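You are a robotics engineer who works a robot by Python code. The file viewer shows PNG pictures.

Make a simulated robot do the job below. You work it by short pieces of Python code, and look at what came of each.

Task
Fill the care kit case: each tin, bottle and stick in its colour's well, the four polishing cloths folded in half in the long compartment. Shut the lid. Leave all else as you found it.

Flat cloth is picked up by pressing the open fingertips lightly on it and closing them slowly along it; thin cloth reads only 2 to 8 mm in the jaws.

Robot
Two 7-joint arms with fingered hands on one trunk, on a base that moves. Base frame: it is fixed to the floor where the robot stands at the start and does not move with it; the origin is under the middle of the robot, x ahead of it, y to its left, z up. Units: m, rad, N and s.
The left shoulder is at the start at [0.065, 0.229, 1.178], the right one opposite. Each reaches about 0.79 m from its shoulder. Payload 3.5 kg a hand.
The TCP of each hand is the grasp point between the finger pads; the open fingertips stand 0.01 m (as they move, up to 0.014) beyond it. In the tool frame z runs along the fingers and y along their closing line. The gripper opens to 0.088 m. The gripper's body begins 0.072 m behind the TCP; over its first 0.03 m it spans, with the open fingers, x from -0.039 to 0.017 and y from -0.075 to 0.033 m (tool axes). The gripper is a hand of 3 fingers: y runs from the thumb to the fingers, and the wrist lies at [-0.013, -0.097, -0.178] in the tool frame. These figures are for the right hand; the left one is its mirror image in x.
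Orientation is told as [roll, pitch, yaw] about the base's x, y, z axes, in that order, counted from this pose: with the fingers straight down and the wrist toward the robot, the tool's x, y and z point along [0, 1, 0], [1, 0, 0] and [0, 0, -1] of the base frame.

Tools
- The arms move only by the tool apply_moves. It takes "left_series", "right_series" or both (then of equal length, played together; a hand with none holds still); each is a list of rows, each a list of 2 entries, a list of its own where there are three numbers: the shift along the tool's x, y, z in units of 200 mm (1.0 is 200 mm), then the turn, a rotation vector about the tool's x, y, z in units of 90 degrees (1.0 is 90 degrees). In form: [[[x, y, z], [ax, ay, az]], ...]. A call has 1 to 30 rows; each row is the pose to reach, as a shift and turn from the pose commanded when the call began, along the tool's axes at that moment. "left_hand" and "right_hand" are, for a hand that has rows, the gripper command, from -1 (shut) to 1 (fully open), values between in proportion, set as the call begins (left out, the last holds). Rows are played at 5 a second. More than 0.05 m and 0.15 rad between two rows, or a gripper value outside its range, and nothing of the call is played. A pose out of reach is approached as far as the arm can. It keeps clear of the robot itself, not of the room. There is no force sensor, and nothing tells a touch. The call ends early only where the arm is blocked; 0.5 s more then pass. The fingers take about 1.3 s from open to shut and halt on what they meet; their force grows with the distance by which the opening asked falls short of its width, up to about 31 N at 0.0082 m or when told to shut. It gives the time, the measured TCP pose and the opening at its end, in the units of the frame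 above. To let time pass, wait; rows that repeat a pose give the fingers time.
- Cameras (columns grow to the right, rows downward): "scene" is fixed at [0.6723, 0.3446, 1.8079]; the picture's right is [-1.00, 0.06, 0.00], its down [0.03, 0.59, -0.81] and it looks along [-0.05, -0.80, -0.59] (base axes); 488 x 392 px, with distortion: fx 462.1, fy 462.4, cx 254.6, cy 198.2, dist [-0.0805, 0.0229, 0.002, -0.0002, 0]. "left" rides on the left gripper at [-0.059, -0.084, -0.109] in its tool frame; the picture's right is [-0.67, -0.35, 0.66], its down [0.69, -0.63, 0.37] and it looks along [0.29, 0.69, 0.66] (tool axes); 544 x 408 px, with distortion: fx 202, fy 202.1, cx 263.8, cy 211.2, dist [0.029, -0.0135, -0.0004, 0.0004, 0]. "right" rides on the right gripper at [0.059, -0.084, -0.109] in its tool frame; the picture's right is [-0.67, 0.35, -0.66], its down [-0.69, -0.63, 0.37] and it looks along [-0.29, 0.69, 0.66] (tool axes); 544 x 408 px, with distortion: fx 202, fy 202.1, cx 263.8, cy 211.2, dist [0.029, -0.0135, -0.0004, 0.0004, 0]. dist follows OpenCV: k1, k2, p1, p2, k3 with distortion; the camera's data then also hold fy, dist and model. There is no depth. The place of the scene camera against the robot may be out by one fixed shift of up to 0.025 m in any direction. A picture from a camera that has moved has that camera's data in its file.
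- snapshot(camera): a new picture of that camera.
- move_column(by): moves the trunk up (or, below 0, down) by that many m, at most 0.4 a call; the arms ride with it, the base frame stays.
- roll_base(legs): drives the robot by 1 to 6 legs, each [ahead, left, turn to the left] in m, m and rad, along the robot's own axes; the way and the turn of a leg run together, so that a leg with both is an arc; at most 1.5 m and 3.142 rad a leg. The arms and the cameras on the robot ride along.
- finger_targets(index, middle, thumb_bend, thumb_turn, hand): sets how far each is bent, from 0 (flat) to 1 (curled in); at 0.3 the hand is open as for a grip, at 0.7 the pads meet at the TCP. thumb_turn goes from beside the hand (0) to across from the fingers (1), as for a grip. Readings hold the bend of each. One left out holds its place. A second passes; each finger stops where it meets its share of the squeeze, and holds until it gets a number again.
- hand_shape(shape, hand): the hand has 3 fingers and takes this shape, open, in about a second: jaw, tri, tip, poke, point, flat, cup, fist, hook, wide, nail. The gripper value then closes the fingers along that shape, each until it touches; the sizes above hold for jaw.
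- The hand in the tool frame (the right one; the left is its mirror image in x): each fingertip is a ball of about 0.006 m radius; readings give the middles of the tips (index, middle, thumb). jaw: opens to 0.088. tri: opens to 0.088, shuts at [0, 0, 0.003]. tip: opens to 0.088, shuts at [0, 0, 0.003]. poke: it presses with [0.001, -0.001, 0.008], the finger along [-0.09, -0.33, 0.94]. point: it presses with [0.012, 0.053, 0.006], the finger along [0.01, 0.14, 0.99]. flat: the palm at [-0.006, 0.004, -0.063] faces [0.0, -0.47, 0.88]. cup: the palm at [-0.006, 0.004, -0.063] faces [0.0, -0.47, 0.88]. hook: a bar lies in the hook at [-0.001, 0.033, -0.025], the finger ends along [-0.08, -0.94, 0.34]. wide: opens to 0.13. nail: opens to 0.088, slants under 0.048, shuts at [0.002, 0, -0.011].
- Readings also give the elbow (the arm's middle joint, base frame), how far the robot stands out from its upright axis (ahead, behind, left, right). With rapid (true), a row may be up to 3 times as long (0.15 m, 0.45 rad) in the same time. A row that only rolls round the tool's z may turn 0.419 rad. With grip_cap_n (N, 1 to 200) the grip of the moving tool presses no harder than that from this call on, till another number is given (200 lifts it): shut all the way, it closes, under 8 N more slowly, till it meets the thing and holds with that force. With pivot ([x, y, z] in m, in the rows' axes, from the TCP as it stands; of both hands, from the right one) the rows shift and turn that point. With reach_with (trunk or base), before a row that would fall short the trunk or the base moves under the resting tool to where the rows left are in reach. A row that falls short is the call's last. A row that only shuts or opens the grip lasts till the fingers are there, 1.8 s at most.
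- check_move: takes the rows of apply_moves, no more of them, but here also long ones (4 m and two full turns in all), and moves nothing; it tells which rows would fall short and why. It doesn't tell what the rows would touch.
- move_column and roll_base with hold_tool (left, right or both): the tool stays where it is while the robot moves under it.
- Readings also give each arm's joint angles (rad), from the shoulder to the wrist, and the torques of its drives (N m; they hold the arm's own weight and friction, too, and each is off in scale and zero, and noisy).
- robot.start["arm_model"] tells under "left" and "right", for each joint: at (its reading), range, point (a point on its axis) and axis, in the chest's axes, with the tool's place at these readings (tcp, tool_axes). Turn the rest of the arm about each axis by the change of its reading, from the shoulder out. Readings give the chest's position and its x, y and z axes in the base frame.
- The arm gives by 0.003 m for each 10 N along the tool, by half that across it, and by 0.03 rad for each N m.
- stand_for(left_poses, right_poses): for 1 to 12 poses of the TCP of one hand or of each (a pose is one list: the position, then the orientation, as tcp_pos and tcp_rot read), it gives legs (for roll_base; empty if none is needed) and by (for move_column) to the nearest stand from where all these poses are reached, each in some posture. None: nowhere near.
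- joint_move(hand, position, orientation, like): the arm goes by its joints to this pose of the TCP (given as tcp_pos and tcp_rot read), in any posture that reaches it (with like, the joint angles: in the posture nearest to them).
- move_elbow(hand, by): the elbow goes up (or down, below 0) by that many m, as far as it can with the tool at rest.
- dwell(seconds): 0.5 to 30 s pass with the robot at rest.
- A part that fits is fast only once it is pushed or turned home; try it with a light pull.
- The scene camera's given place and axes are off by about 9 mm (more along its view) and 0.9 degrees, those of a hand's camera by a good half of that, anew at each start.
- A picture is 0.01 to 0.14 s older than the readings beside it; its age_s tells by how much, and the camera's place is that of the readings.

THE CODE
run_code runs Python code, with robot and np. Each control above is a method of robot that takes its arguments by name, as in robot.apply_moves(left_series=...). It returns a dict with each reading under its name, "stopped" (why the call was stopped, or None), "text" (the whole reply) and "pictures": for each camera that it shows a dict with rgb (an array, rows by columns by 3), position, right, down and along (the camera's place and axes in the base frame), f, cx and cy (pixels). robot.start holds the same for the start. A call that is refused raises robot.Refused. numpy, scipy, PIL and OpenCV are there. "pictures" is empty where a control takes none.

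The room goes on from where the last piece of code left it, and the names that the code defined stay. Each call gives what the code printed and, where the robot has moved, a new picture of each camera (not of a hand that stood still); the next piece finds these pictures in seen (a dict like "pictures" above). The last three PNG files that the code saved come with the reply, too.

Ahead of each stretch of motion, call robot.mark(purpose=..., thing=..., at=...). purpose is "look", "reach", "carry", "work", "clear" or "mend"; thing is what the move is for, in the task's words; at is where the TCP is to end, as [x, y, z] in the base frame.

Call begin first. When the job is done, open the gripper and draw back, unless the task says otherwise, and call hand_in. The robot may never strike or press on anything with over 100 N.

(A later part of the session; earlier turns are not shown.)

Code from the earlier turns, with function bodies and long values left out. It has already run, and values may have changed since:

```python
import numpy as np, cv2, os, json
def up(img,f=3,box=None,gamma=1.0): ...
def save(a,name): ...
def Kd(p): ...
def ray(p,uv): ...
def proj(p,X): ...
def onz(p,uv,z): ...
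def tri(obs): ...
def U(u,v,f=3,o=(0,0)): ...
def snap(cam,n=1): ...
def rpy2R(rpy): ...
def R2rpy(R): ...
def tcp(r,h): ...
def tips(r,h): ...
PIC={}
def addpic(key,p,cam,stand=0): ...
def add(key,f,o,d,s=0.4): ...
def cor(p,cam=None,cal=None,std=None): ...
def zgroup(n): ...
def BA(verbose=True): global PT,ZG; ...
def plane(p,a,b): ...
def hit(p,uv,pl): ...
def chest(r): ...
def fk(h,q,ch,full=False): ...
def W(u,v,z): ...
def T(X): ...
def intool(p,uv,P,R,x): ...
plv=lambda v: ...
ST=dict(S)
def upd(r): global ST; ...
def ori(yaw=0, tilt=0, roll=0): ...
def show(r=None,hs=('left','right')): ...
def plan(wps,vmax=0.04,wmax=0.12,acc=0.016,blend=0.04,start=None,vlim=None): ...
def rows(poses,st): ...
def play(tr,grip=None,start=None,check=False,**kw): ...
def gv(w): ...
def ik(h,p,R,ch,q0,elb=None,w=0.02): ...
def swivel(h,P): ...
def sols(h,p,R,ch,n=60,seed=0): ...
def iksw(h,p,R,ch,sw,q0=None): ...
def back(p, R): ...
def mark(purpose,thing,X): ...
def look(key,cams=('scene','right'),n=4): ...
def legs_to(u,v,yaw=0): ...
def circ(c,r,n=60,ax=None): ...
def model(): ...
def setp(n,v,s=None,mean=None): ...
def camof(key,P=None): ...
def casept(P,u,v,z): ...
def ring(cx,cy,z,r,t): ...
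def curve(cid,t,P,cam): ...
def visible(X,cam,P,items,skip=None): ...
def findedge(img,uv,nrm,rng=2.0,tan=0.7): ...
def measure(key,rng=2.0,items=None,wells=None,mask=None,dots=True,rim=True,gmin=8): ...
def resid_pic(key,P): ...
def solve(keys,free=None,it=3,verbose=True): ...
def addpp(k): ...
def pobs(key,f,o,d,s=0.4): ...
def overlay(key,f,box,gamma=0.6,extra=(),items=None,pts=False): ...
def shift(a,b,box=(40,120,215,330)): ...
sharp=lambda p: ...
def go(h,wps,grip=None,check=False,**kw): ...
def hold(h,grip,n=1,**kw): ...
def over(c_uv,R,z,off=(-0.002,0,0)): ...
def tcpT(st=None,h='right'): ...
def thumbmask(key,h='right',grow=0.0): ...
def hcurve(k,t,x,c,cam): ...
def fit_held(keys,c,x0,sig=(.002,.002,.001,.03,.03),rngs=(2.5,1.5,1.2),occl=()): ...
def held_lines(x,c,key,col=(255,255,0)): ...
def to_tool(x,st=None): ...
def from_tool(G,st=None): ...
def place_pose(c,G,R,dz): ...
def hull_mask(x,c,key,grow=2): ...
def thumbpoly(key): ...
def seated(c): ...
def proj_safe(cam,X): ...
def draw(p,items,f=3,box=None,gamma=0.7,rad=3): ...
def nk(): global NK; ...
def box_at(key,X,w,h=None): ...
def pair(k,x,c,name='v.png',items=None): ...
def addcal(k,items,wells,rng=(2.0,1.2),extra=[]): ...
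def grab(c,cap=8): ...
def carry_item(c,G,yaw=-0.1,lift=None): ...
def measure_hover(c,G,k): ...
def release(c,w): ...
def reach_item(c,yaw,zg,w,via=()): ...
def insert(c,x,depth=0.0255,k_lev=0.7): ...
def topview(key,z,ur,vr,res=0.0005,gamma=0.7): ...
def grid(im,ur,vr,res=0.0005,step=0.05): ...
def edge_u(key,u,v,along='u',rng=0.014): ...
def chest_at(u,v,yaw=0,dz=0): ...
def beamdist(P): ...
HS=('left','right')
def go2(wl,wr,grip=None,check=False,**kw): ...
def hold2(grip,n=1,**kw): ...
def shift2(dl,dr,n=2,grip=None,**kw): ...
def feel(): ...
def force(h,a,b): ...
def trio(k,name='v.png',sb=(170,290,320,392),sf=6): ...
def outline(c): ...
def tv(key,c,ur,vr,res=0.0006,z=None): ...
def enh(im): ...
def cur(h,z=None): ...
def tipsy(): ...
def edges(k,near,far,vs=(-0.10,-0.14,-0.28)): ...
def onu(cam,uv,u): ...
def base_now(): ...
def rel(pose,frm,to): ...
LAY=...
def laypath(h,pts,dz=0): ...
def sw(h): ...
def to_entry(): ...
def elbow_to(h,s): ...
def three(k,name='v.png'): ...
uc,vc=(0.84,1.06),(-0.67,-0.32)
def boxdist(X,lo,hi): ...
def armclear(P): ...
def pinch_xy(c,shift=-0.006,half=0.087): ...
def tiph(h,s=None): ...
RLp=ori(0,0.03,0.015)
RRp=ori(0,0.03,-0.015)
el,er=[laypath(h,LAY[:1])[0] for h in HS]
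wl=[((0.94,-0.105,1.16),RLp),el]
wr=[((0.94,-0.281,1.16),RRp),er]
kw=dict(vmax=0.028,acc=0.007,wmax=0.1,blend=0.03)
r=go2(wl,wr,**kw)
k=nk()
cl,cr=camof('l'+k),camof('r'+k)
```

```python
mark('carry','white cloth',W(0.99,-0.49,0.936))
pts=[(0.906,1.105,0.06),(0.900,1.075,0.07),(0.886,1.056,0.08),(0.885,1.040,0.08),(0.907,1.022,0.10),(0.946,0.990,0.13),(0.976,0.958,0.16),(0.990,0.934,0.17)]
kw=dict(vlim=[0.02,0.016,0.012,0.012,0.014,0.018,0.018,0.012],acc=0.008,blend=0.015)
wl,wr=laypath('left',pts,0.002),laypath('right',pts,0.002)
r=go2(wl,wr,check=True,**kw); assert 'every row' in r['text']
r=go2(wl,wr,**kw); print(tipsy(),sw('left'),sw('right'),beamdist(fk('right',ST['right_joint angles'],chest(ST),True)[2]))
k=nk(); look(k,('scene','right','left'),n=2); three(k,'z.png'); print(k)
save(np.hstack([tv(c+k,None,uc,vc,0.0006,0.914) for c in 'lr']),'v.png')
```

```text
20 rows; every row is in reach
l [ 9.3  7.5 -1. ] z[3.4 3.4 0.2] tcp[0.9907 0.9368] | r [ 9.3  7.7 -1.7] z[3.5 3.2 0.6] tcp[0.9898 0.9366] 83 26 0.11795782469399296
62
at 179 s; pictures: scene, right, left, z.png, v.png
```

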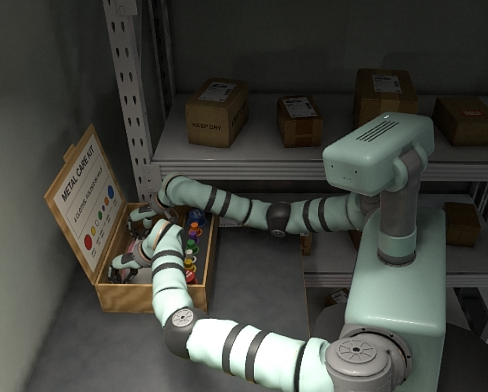

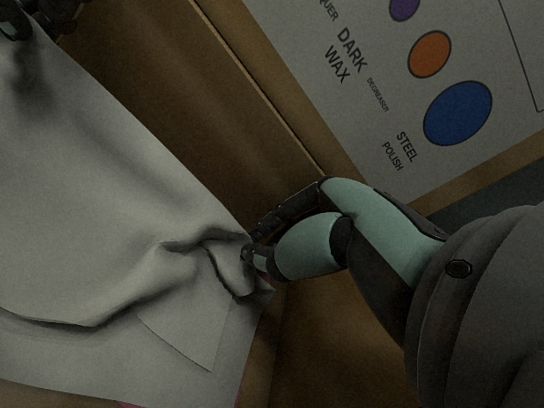

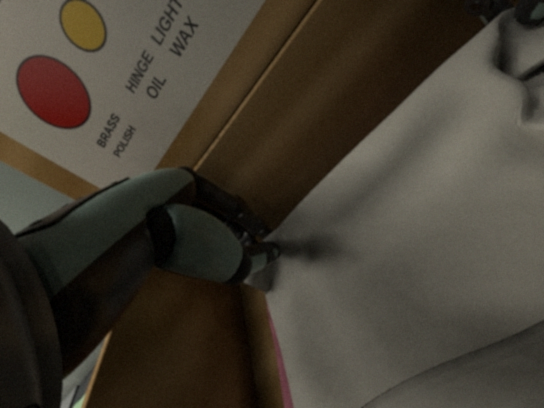

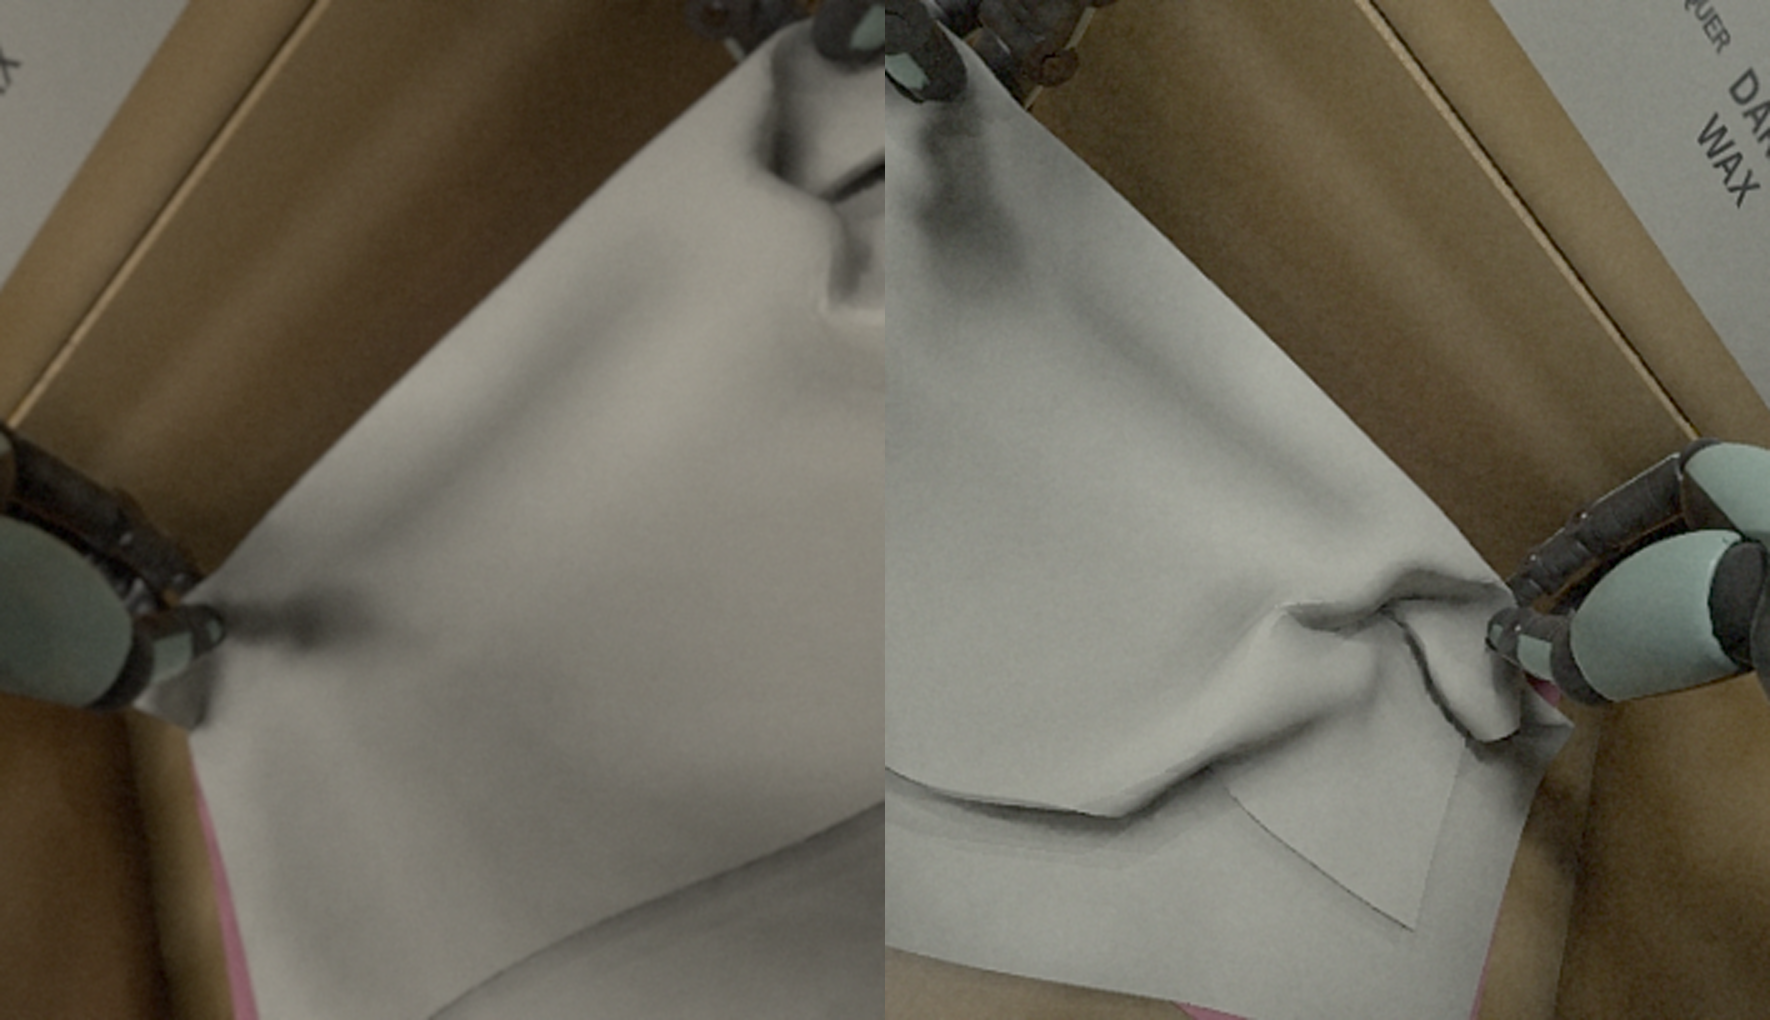

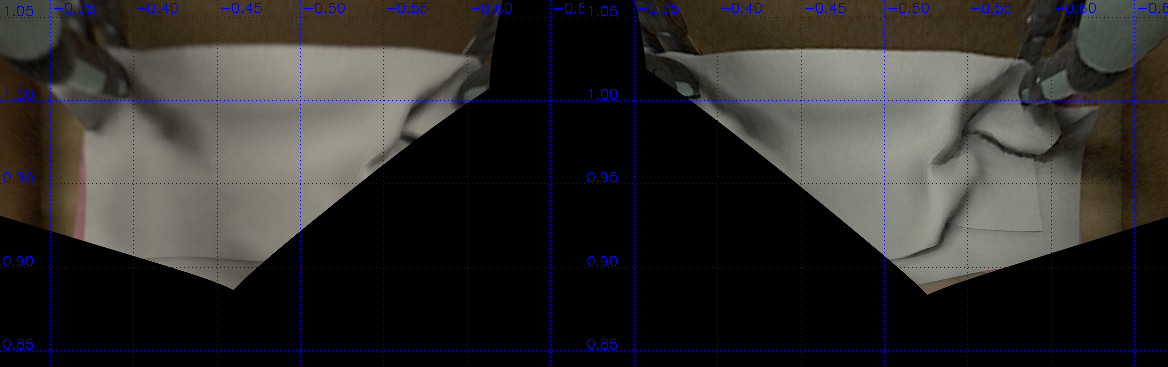

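```python
mark('clear','white cloth',W(0.99,-0.578,0.937))
upd(robot.finger_targets(thumb_bend=0.3,hand='right')); print(tipsy(),tiph('right'))
k=nk(); look(k,('scene','right','left'),n=3); three(k,'z.png'); print(k)
save(np.hstack([tv(c+k,None,uc,vc,0.0004,0.914) for c in 'lr']),'v.png')
```

```text
l [ 9.3  7.5 -1. ] z[3.4 3.4 0.2] tcp[0.9907 0.9368] | r [  6.7   7.7 -49.1] z[3.2 3.2 1. ] tcp[0.99   0.9362] [27.1 27.4 20. ]
63
at 180 s; pictures: scene, right, z.png, v.png
```

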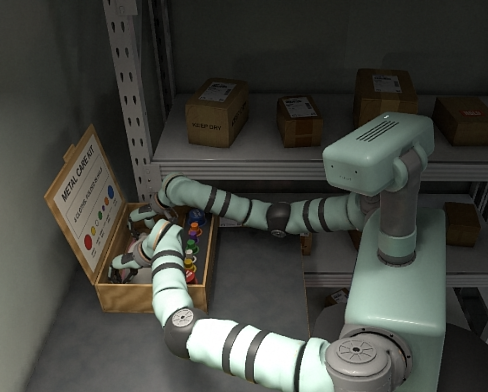

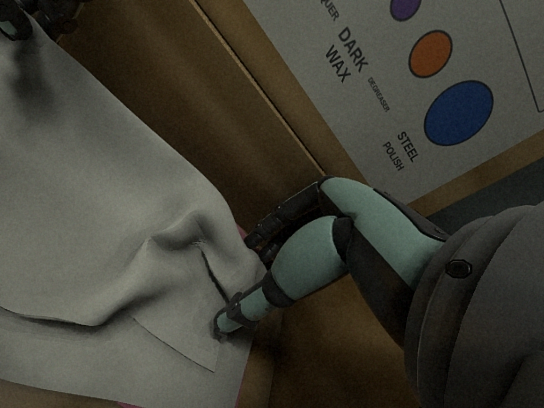

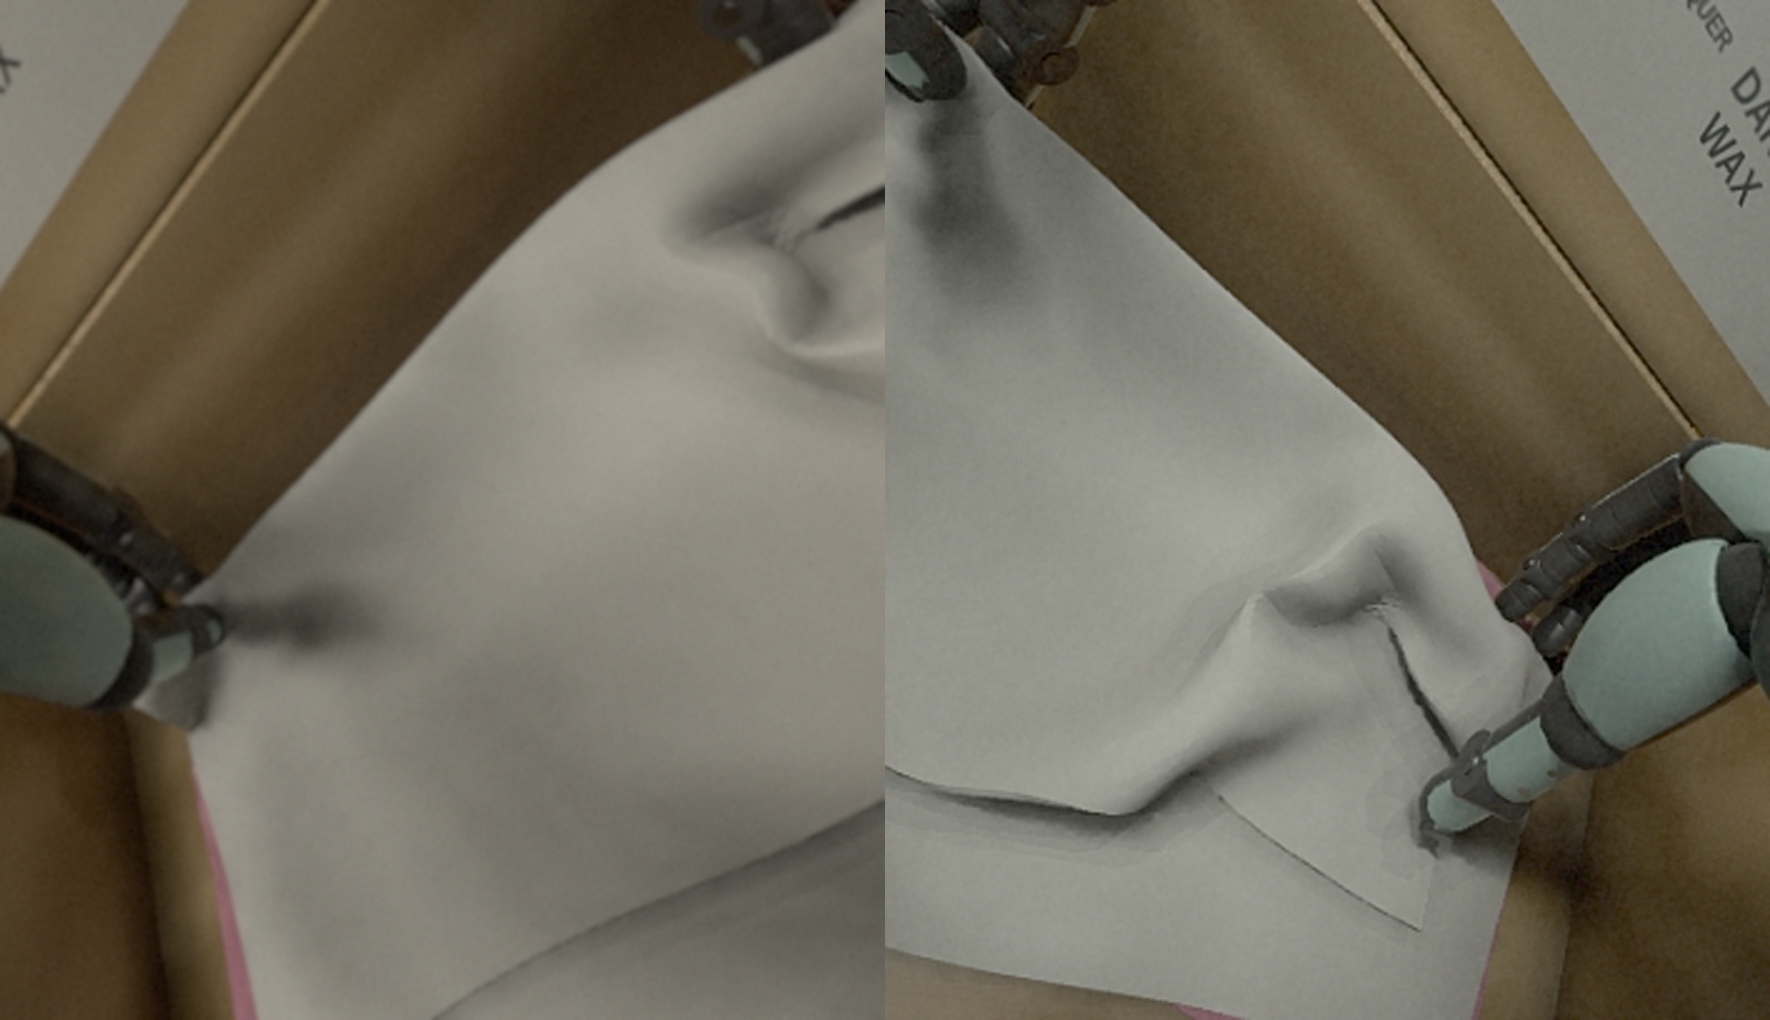

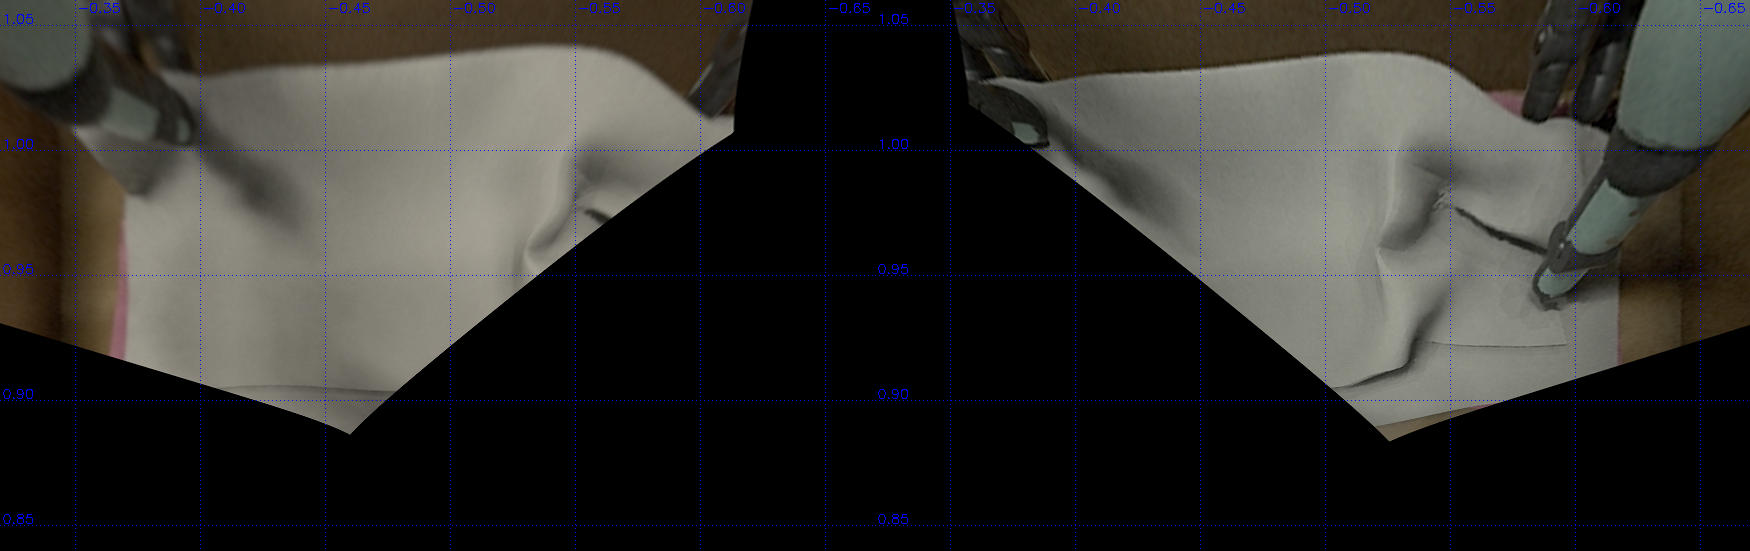

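```python
def thumb_pose(u,v,zb,tilt,roll=-0.015,h='right',i=2):
    R=ori(0,tilt,roll); ft=np.array(ST[h+'_fingertips'][i]); p=W(u,v,zb+0.006)-R@ft
    return tuple(T(p)),R
p,R=tcp(ST,'right'); print('thumb',T(p+R@np.array(ST['right_fingertips'][2])))
for u,v in((0.935,-0.584),(0.917,-0.606)):
  for t in(0.17,0.22):
    P_,R_=thumb_pose(u,v,0.911,t); q,e1,e2,P=iksw('right',W(*P_),R_,chest(ST),26,np.array(ST['right_joint angles']))
    f=lambda x:np.round(T(W(*P_)+R_@np.array(x)),3)
    print(np.round(P_,3),t,armclear(P),round(beamdist(P),3),'cam',f([0.059,-0.084,-0.109]),'body',f([-0.039,-0.075,-0.072]),'fing',f(ST['right_fingertips'][0]))
print(armclear(fk('right',ST['right_joint angles'],chest(ST),True)[2]))
save(up(PIC['s'+k]['rgb'],8,(100,160,240,290),0.6),'v.png')
```

```text
thumb [ 0.9417 -0.585   0.927 ]
[ 0.983 -0.58   0.926] 0.17 [0.048 0.099] 0.118 cam [ 0.882 -0.519  1.019] body [ 0.897 -0.618  0.985] fing [ 0.99  -0.575  0.924]
[ 0.983 -0.58   0.929] 0.22 [0.046 0.09 ] 0.118 cam [ 0.877 -0.519  1.016] body [ 0.894 -0.618  0.983] fing [ 0.99  -0.575  0.927]
[ 0.965 -0.602  0.926] 0.17 [0.052 0.09 ] 0.096 cam [ 0.864 -0.541  1.019] body [ 0.879 -0.64   0.985] fing [ 0.972 -0.597  0.924]
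[ 0.965 -0.602  0.929] 0.22 [0.05  0.082] 0.096 cam [ 0.859 -0.541  1.016] body [ 0.876 -0.64   0.983] fing [ 0.972 -0.597  0.927]
[0.056 0.107]
at 180 s; pictures: v.png
```

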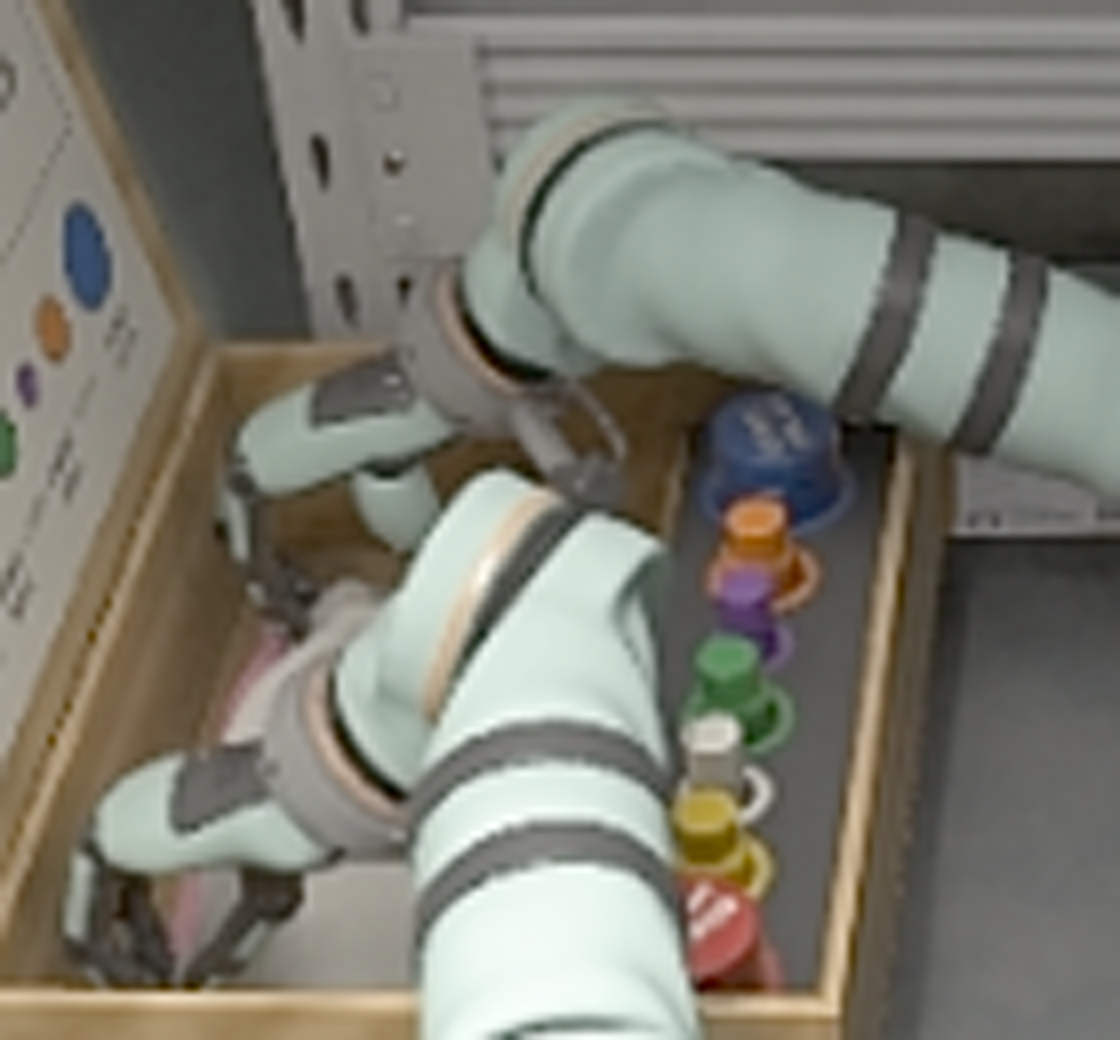

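```python
mark('mend','white cloth',W(0.965,-0.60,0.928))
upd(robot.finger_targets(index=0.57,middle=0.57,hand='right')); print(tipsy())
A0=dict(ST)
a=thumb_pose(0.935,-0.580,0.919,0.2); b=thumb_pose(0.935,-0.580,0.9115,0.2)
r=go('right',[a,b],vlim=[0.008,0.004],acc=0.006,blend=0.003)
print(tipsy(),tiph('right'),force('right',A0,ST),sw('right'))
k=nk(); look(k,('right','left'),n=3); print(k)
save(up(PIC['r'+k]['rgb'],5,(60,200,320,408),0.55),'z.png')
```

```text
l [ 9.3  7.5 -1. ] z[3.4 3.4 0.2] tcp[0.9897 0.9368] | r [ 21.4  27.5 -50.7] z[2.9 4.2 0.9] tcp[0.9878 0.9355]
l [ 9.3  7.5 -1. ] z[3.4 3.4 0.2] tcp[0.9903 0.9364] | r [ 21.4  35.9 -50.7] z[2.9 3.7 0.9] tcp[0.9857 0.9294] [23.6 26.  11.6] [ 8.3466 -1.0619  1.8983] 26
64
at 182 s; pictures: scene, right, z.png
```

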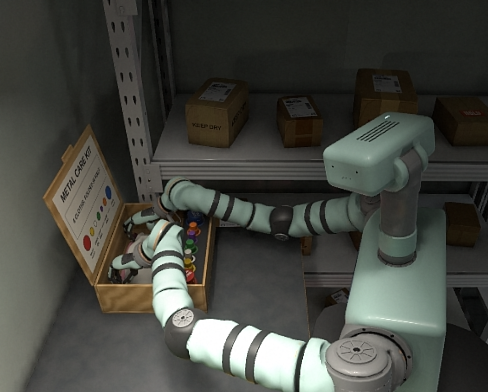

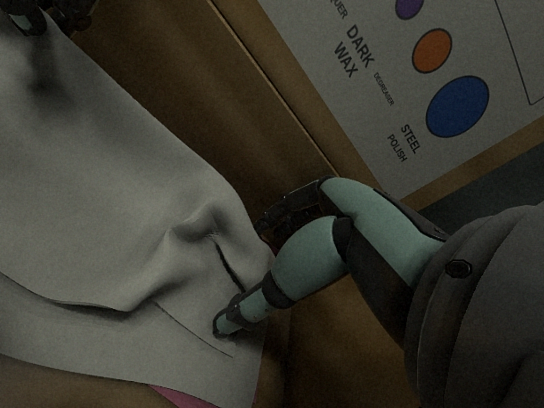

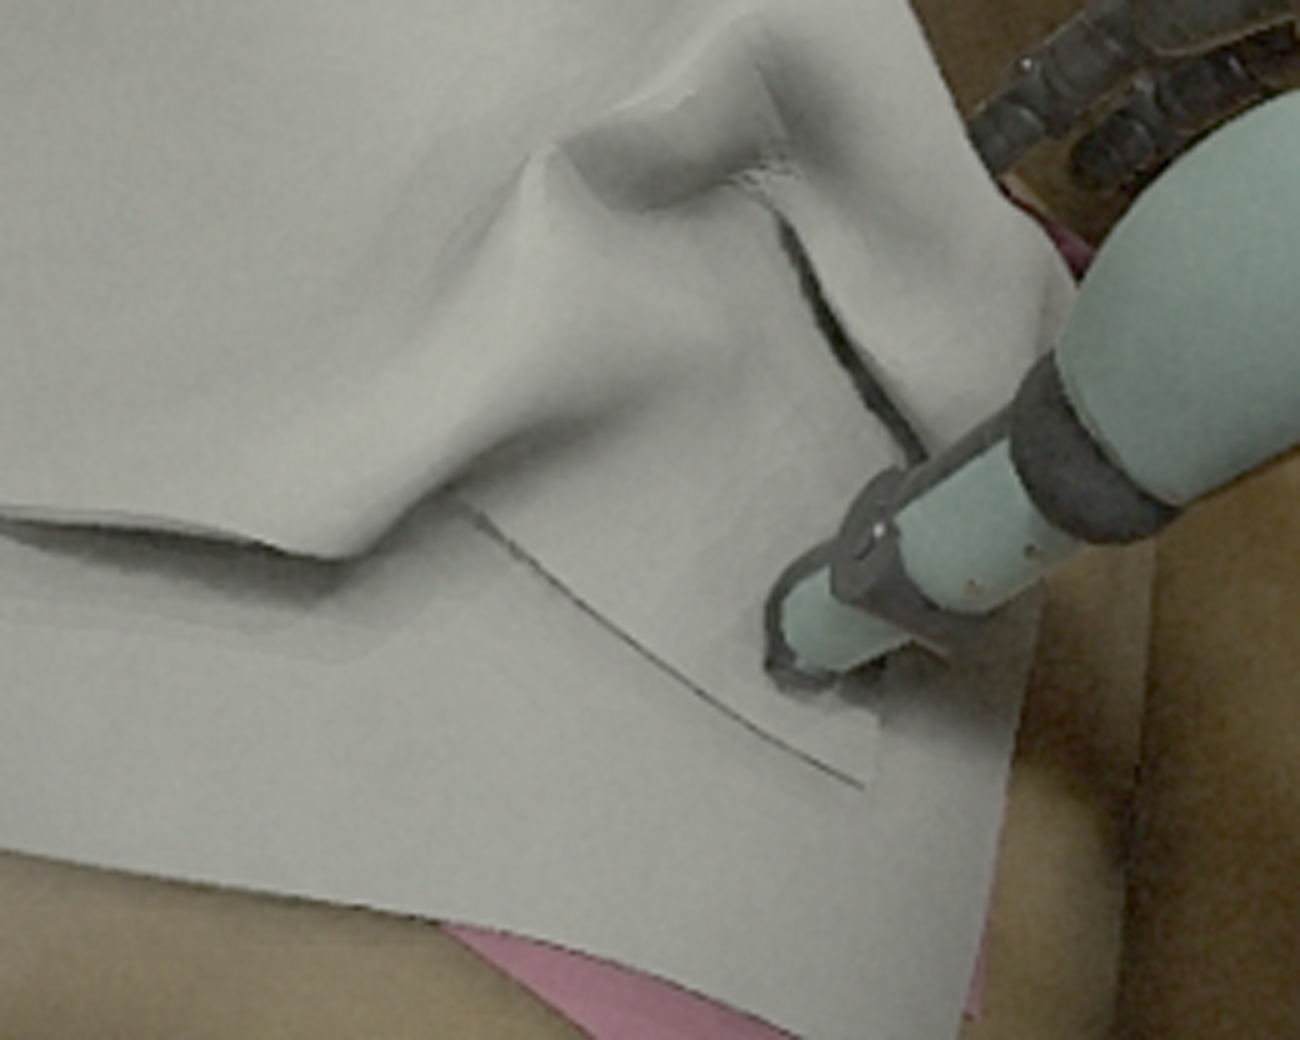

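```python
look(k,('scene',),n=4)
A=PIC['s63']['rgb'].astype(float); B=PIC['s'+k]['rgb'].astype(float)
box=(35,110,235,325)
d=np.clip(128+3*(B-A),0,255).astype(np.uint8)
save(np.hstack([up(A.astype(np.uint8),3,box,0.6),up(B.astype(np.uint8),3,box,0.6),up(d,3,box)]),'v.png')
save(np.hstack([tv(c,None,uc,vc,0.0004,0.913) for c in ('r63','r'+k)]),'z.png')
print(ST['right_bend'],ST['right_fingertips'],ST['right_joint torques'],A0['right_joint torques'],PIC['r63']['st']['right_joint torques'])
print(force('right',PIC['r63']['st'],A0),force('right',PIC['r63']['st'],ST))
```

```text
[0.56, 0.43, 0.34, 1.0] [[0.0048, 0.0214, 0.0029], [-0.0149, 0.0359, 0.0037], [-0.0037, -0.0507, 0.0009]] [15.54, 4.62, 2.43, 3.92, -0.21, 0.65, 0.16] [18.93, 4.84, 3.05, 4.64, -0.37, 1.5, 0.22] [15.83, 4.42, 2.29, 4.23, -0.03, 0.48, 0.16]
[-10.4466   1.9523  -0.9237] [-2.0489  0.829   0.9855]
at 182 s; pictures: v.png, z.png
```

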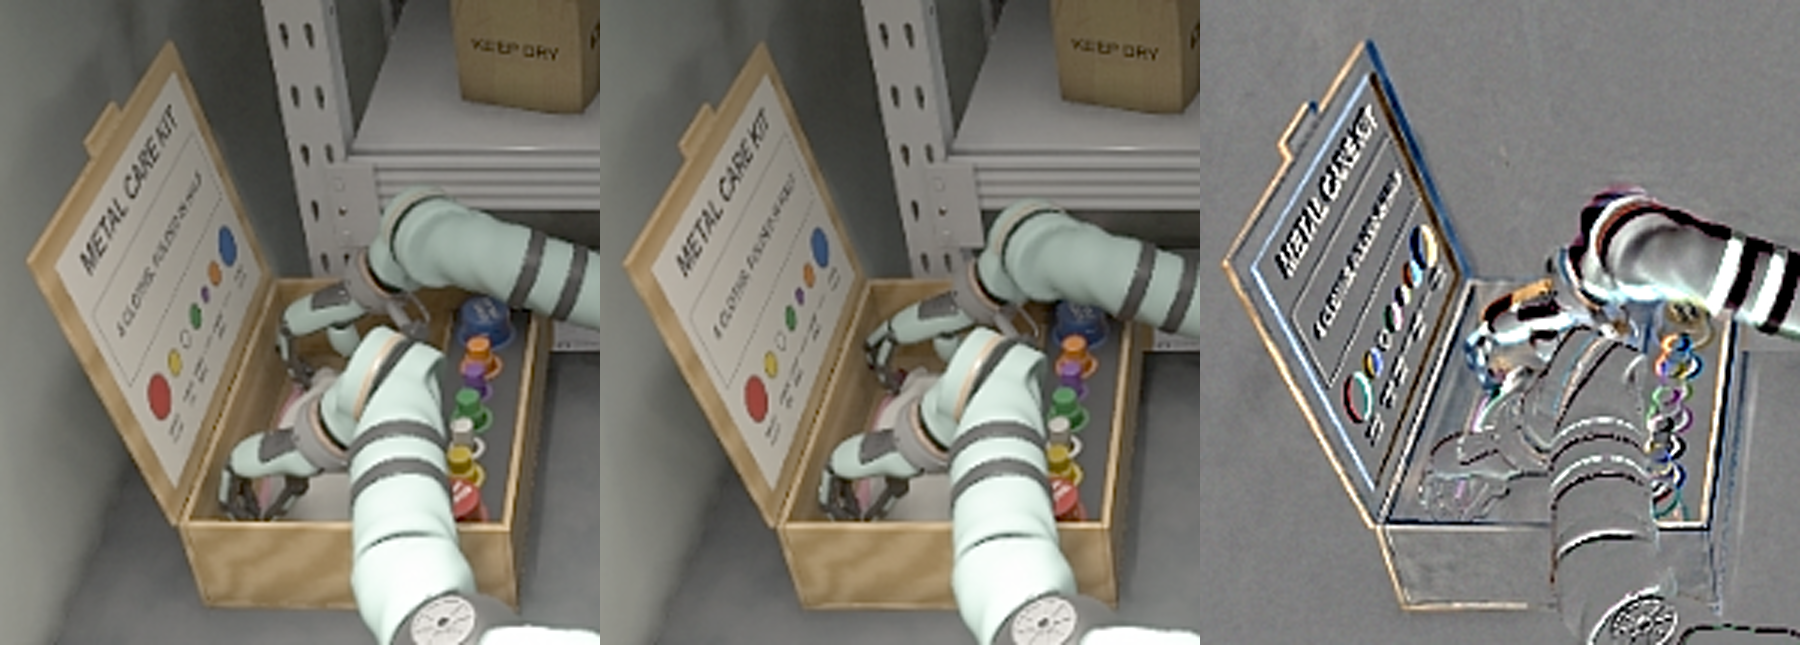

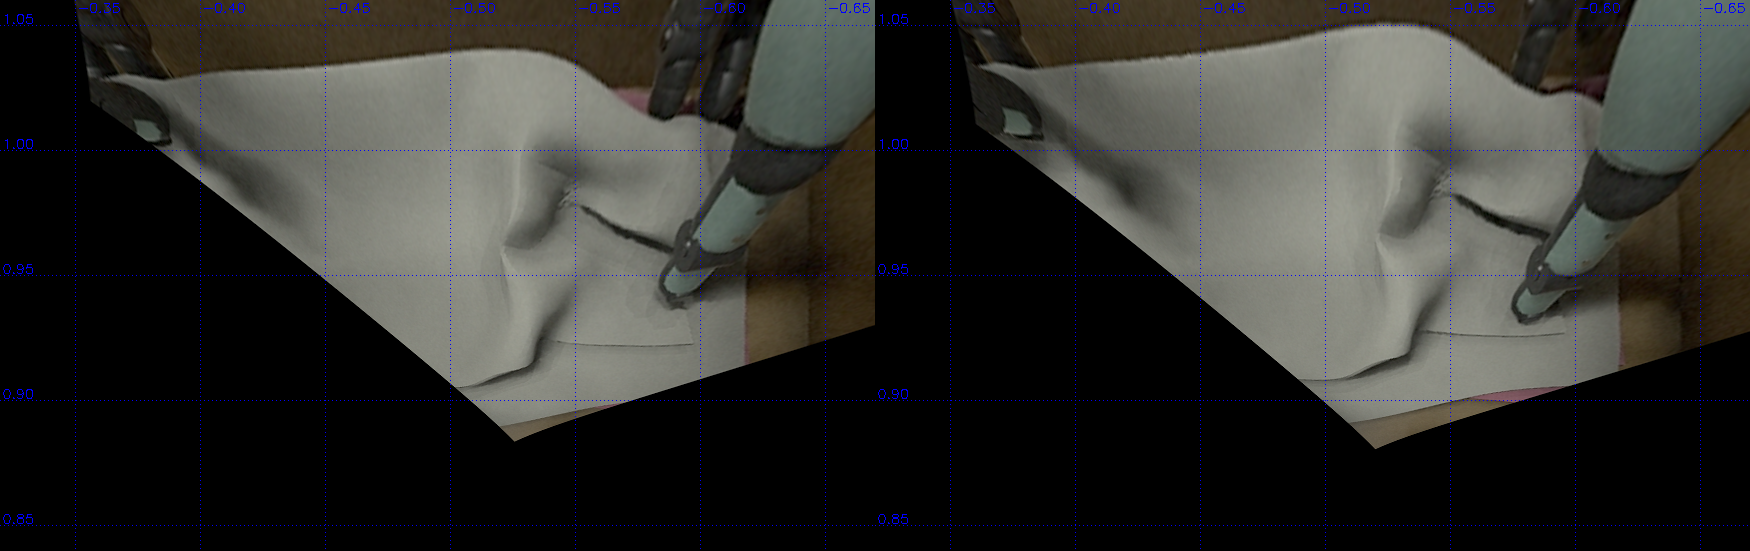

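```python
p,R=tcp(ST,'right')
r=play({'right':[(p+W(-0.001,0,-0.001),R),(p+W(-0.004,-0.004,-0.0015),R),(p+W(-0.007,-0.008,-0.0015),R),(p+W(-0.009,-0.011,-0.0015),R)]})
print(tipsy(),tiph('right'),force('right',PIC['r63']['st'],ST),ST['right_bend'])
k0=k; k=nk(); look(k,('right','left'),n=3); print(k)
save(up(PIC['r'+k]['rgb'],5,(60,200,320,408),0.55),'z.png')
save(np.hstack([tv(c,None,uc,vc,0.0004,0.913) for c in ('r'+k0,'r'+k)]),'v.png')
```

```text
l [ 9.3  7.5 -1. ] z[3.4 3.4 0.2] tcp[0.9904 0.9363] | r [ 21.4  42.9 -48.3] z[2.9 1.5 0.7] tcp[0.9771 0.9284] [22.5 28.4 11.5] [3.3863 0.906  1.9207] [0.56, 0.35, 0.33, 1.0]
65
at 183 s; pictures: scene, right, z.png, v.png
```

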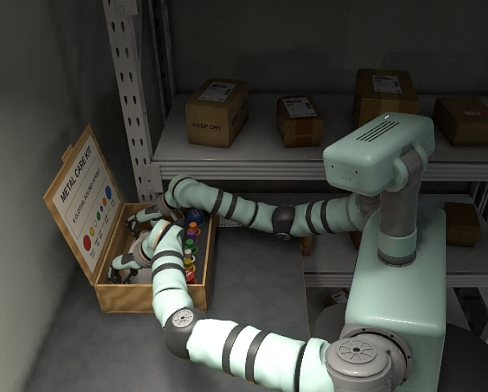

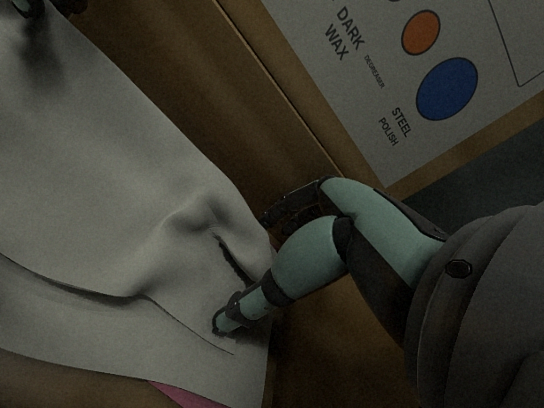

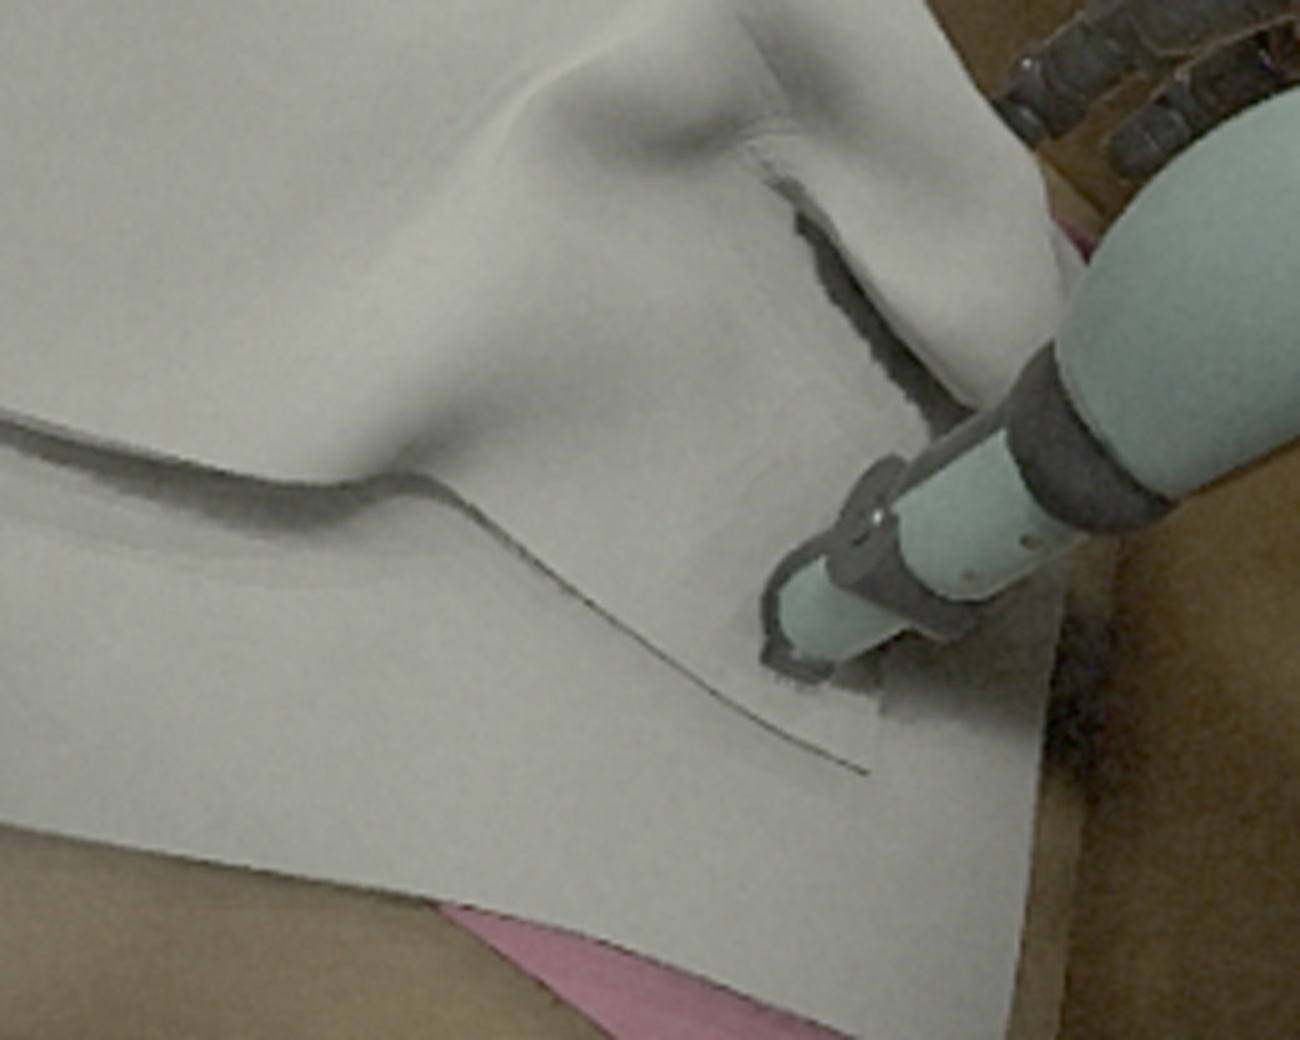

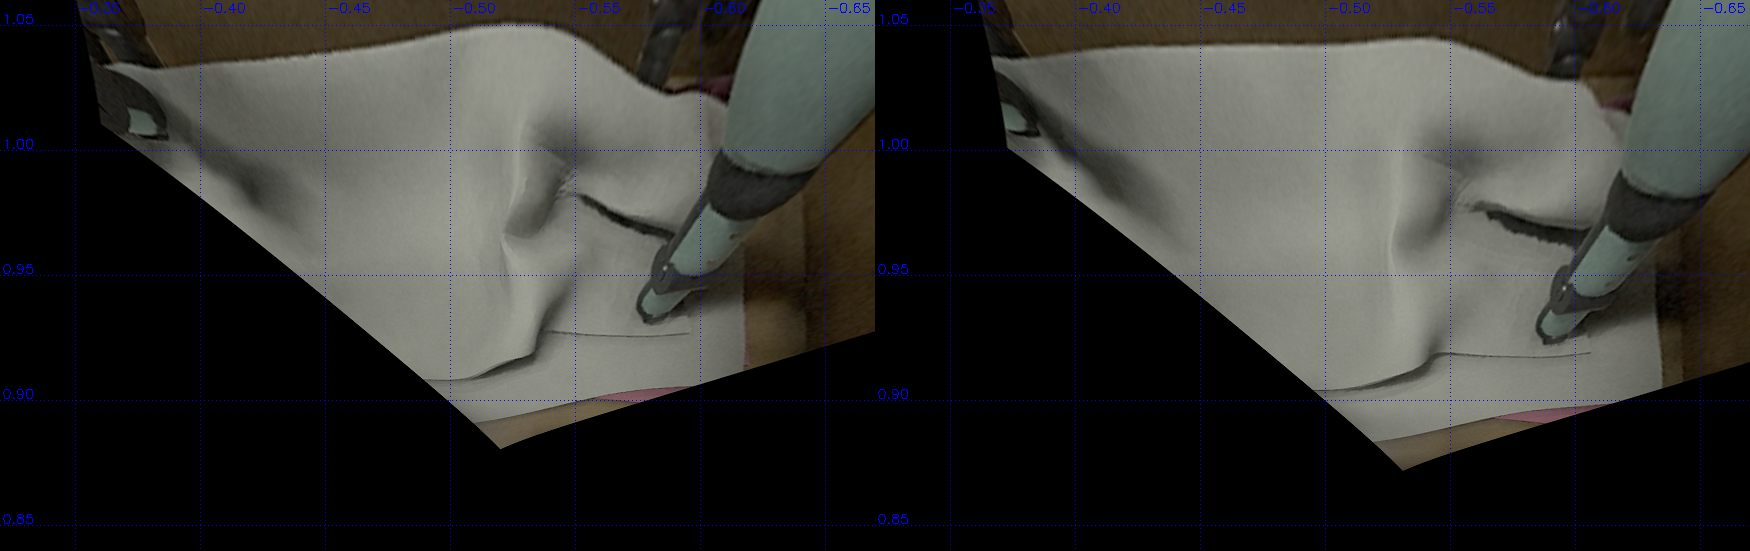

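```python
p,R=tcp(ST,'right')
r=play({'right':[(p+W(0,0,0.0016),R),(p+W(-0.003,-0.003,0.0016),R),(p+W(-0.006,-0.006,0.0016),R),(p+W(-0.008,-0.008,0.0016),R)]})
print(tipsy(),tiph('right'),force('right',PIC['r63']['st'],ST),ST['right_bend'])
k0=k; k=nk(); look(k,('scene','right','left'),n=3); print(k)
save(up(PIC['r'+k]['rgb'],5,(60,200,320,408),0.55),'z.png')
save(np.hstack([tv(c,None,uc,vc,0.0004,0.913) for c in ('r'+k0,'r'+k)]),'v.png')
```

```text
l [ 9.3  7.5 -1. ] z[3.4 3.4 0.2] tcp[0.9905 0.9363] | r [ 21.4  42.9 -48.3] z[2.9 1.5 0.7] tcp[0.9688 0.9294] [23.6 29.5 12.4] [3.4208 0.5464 0.5127] [0.56, 0.35, 0.34, 1.0]
66
at 185 s; pictures: scene, right, z.png, v.png
```

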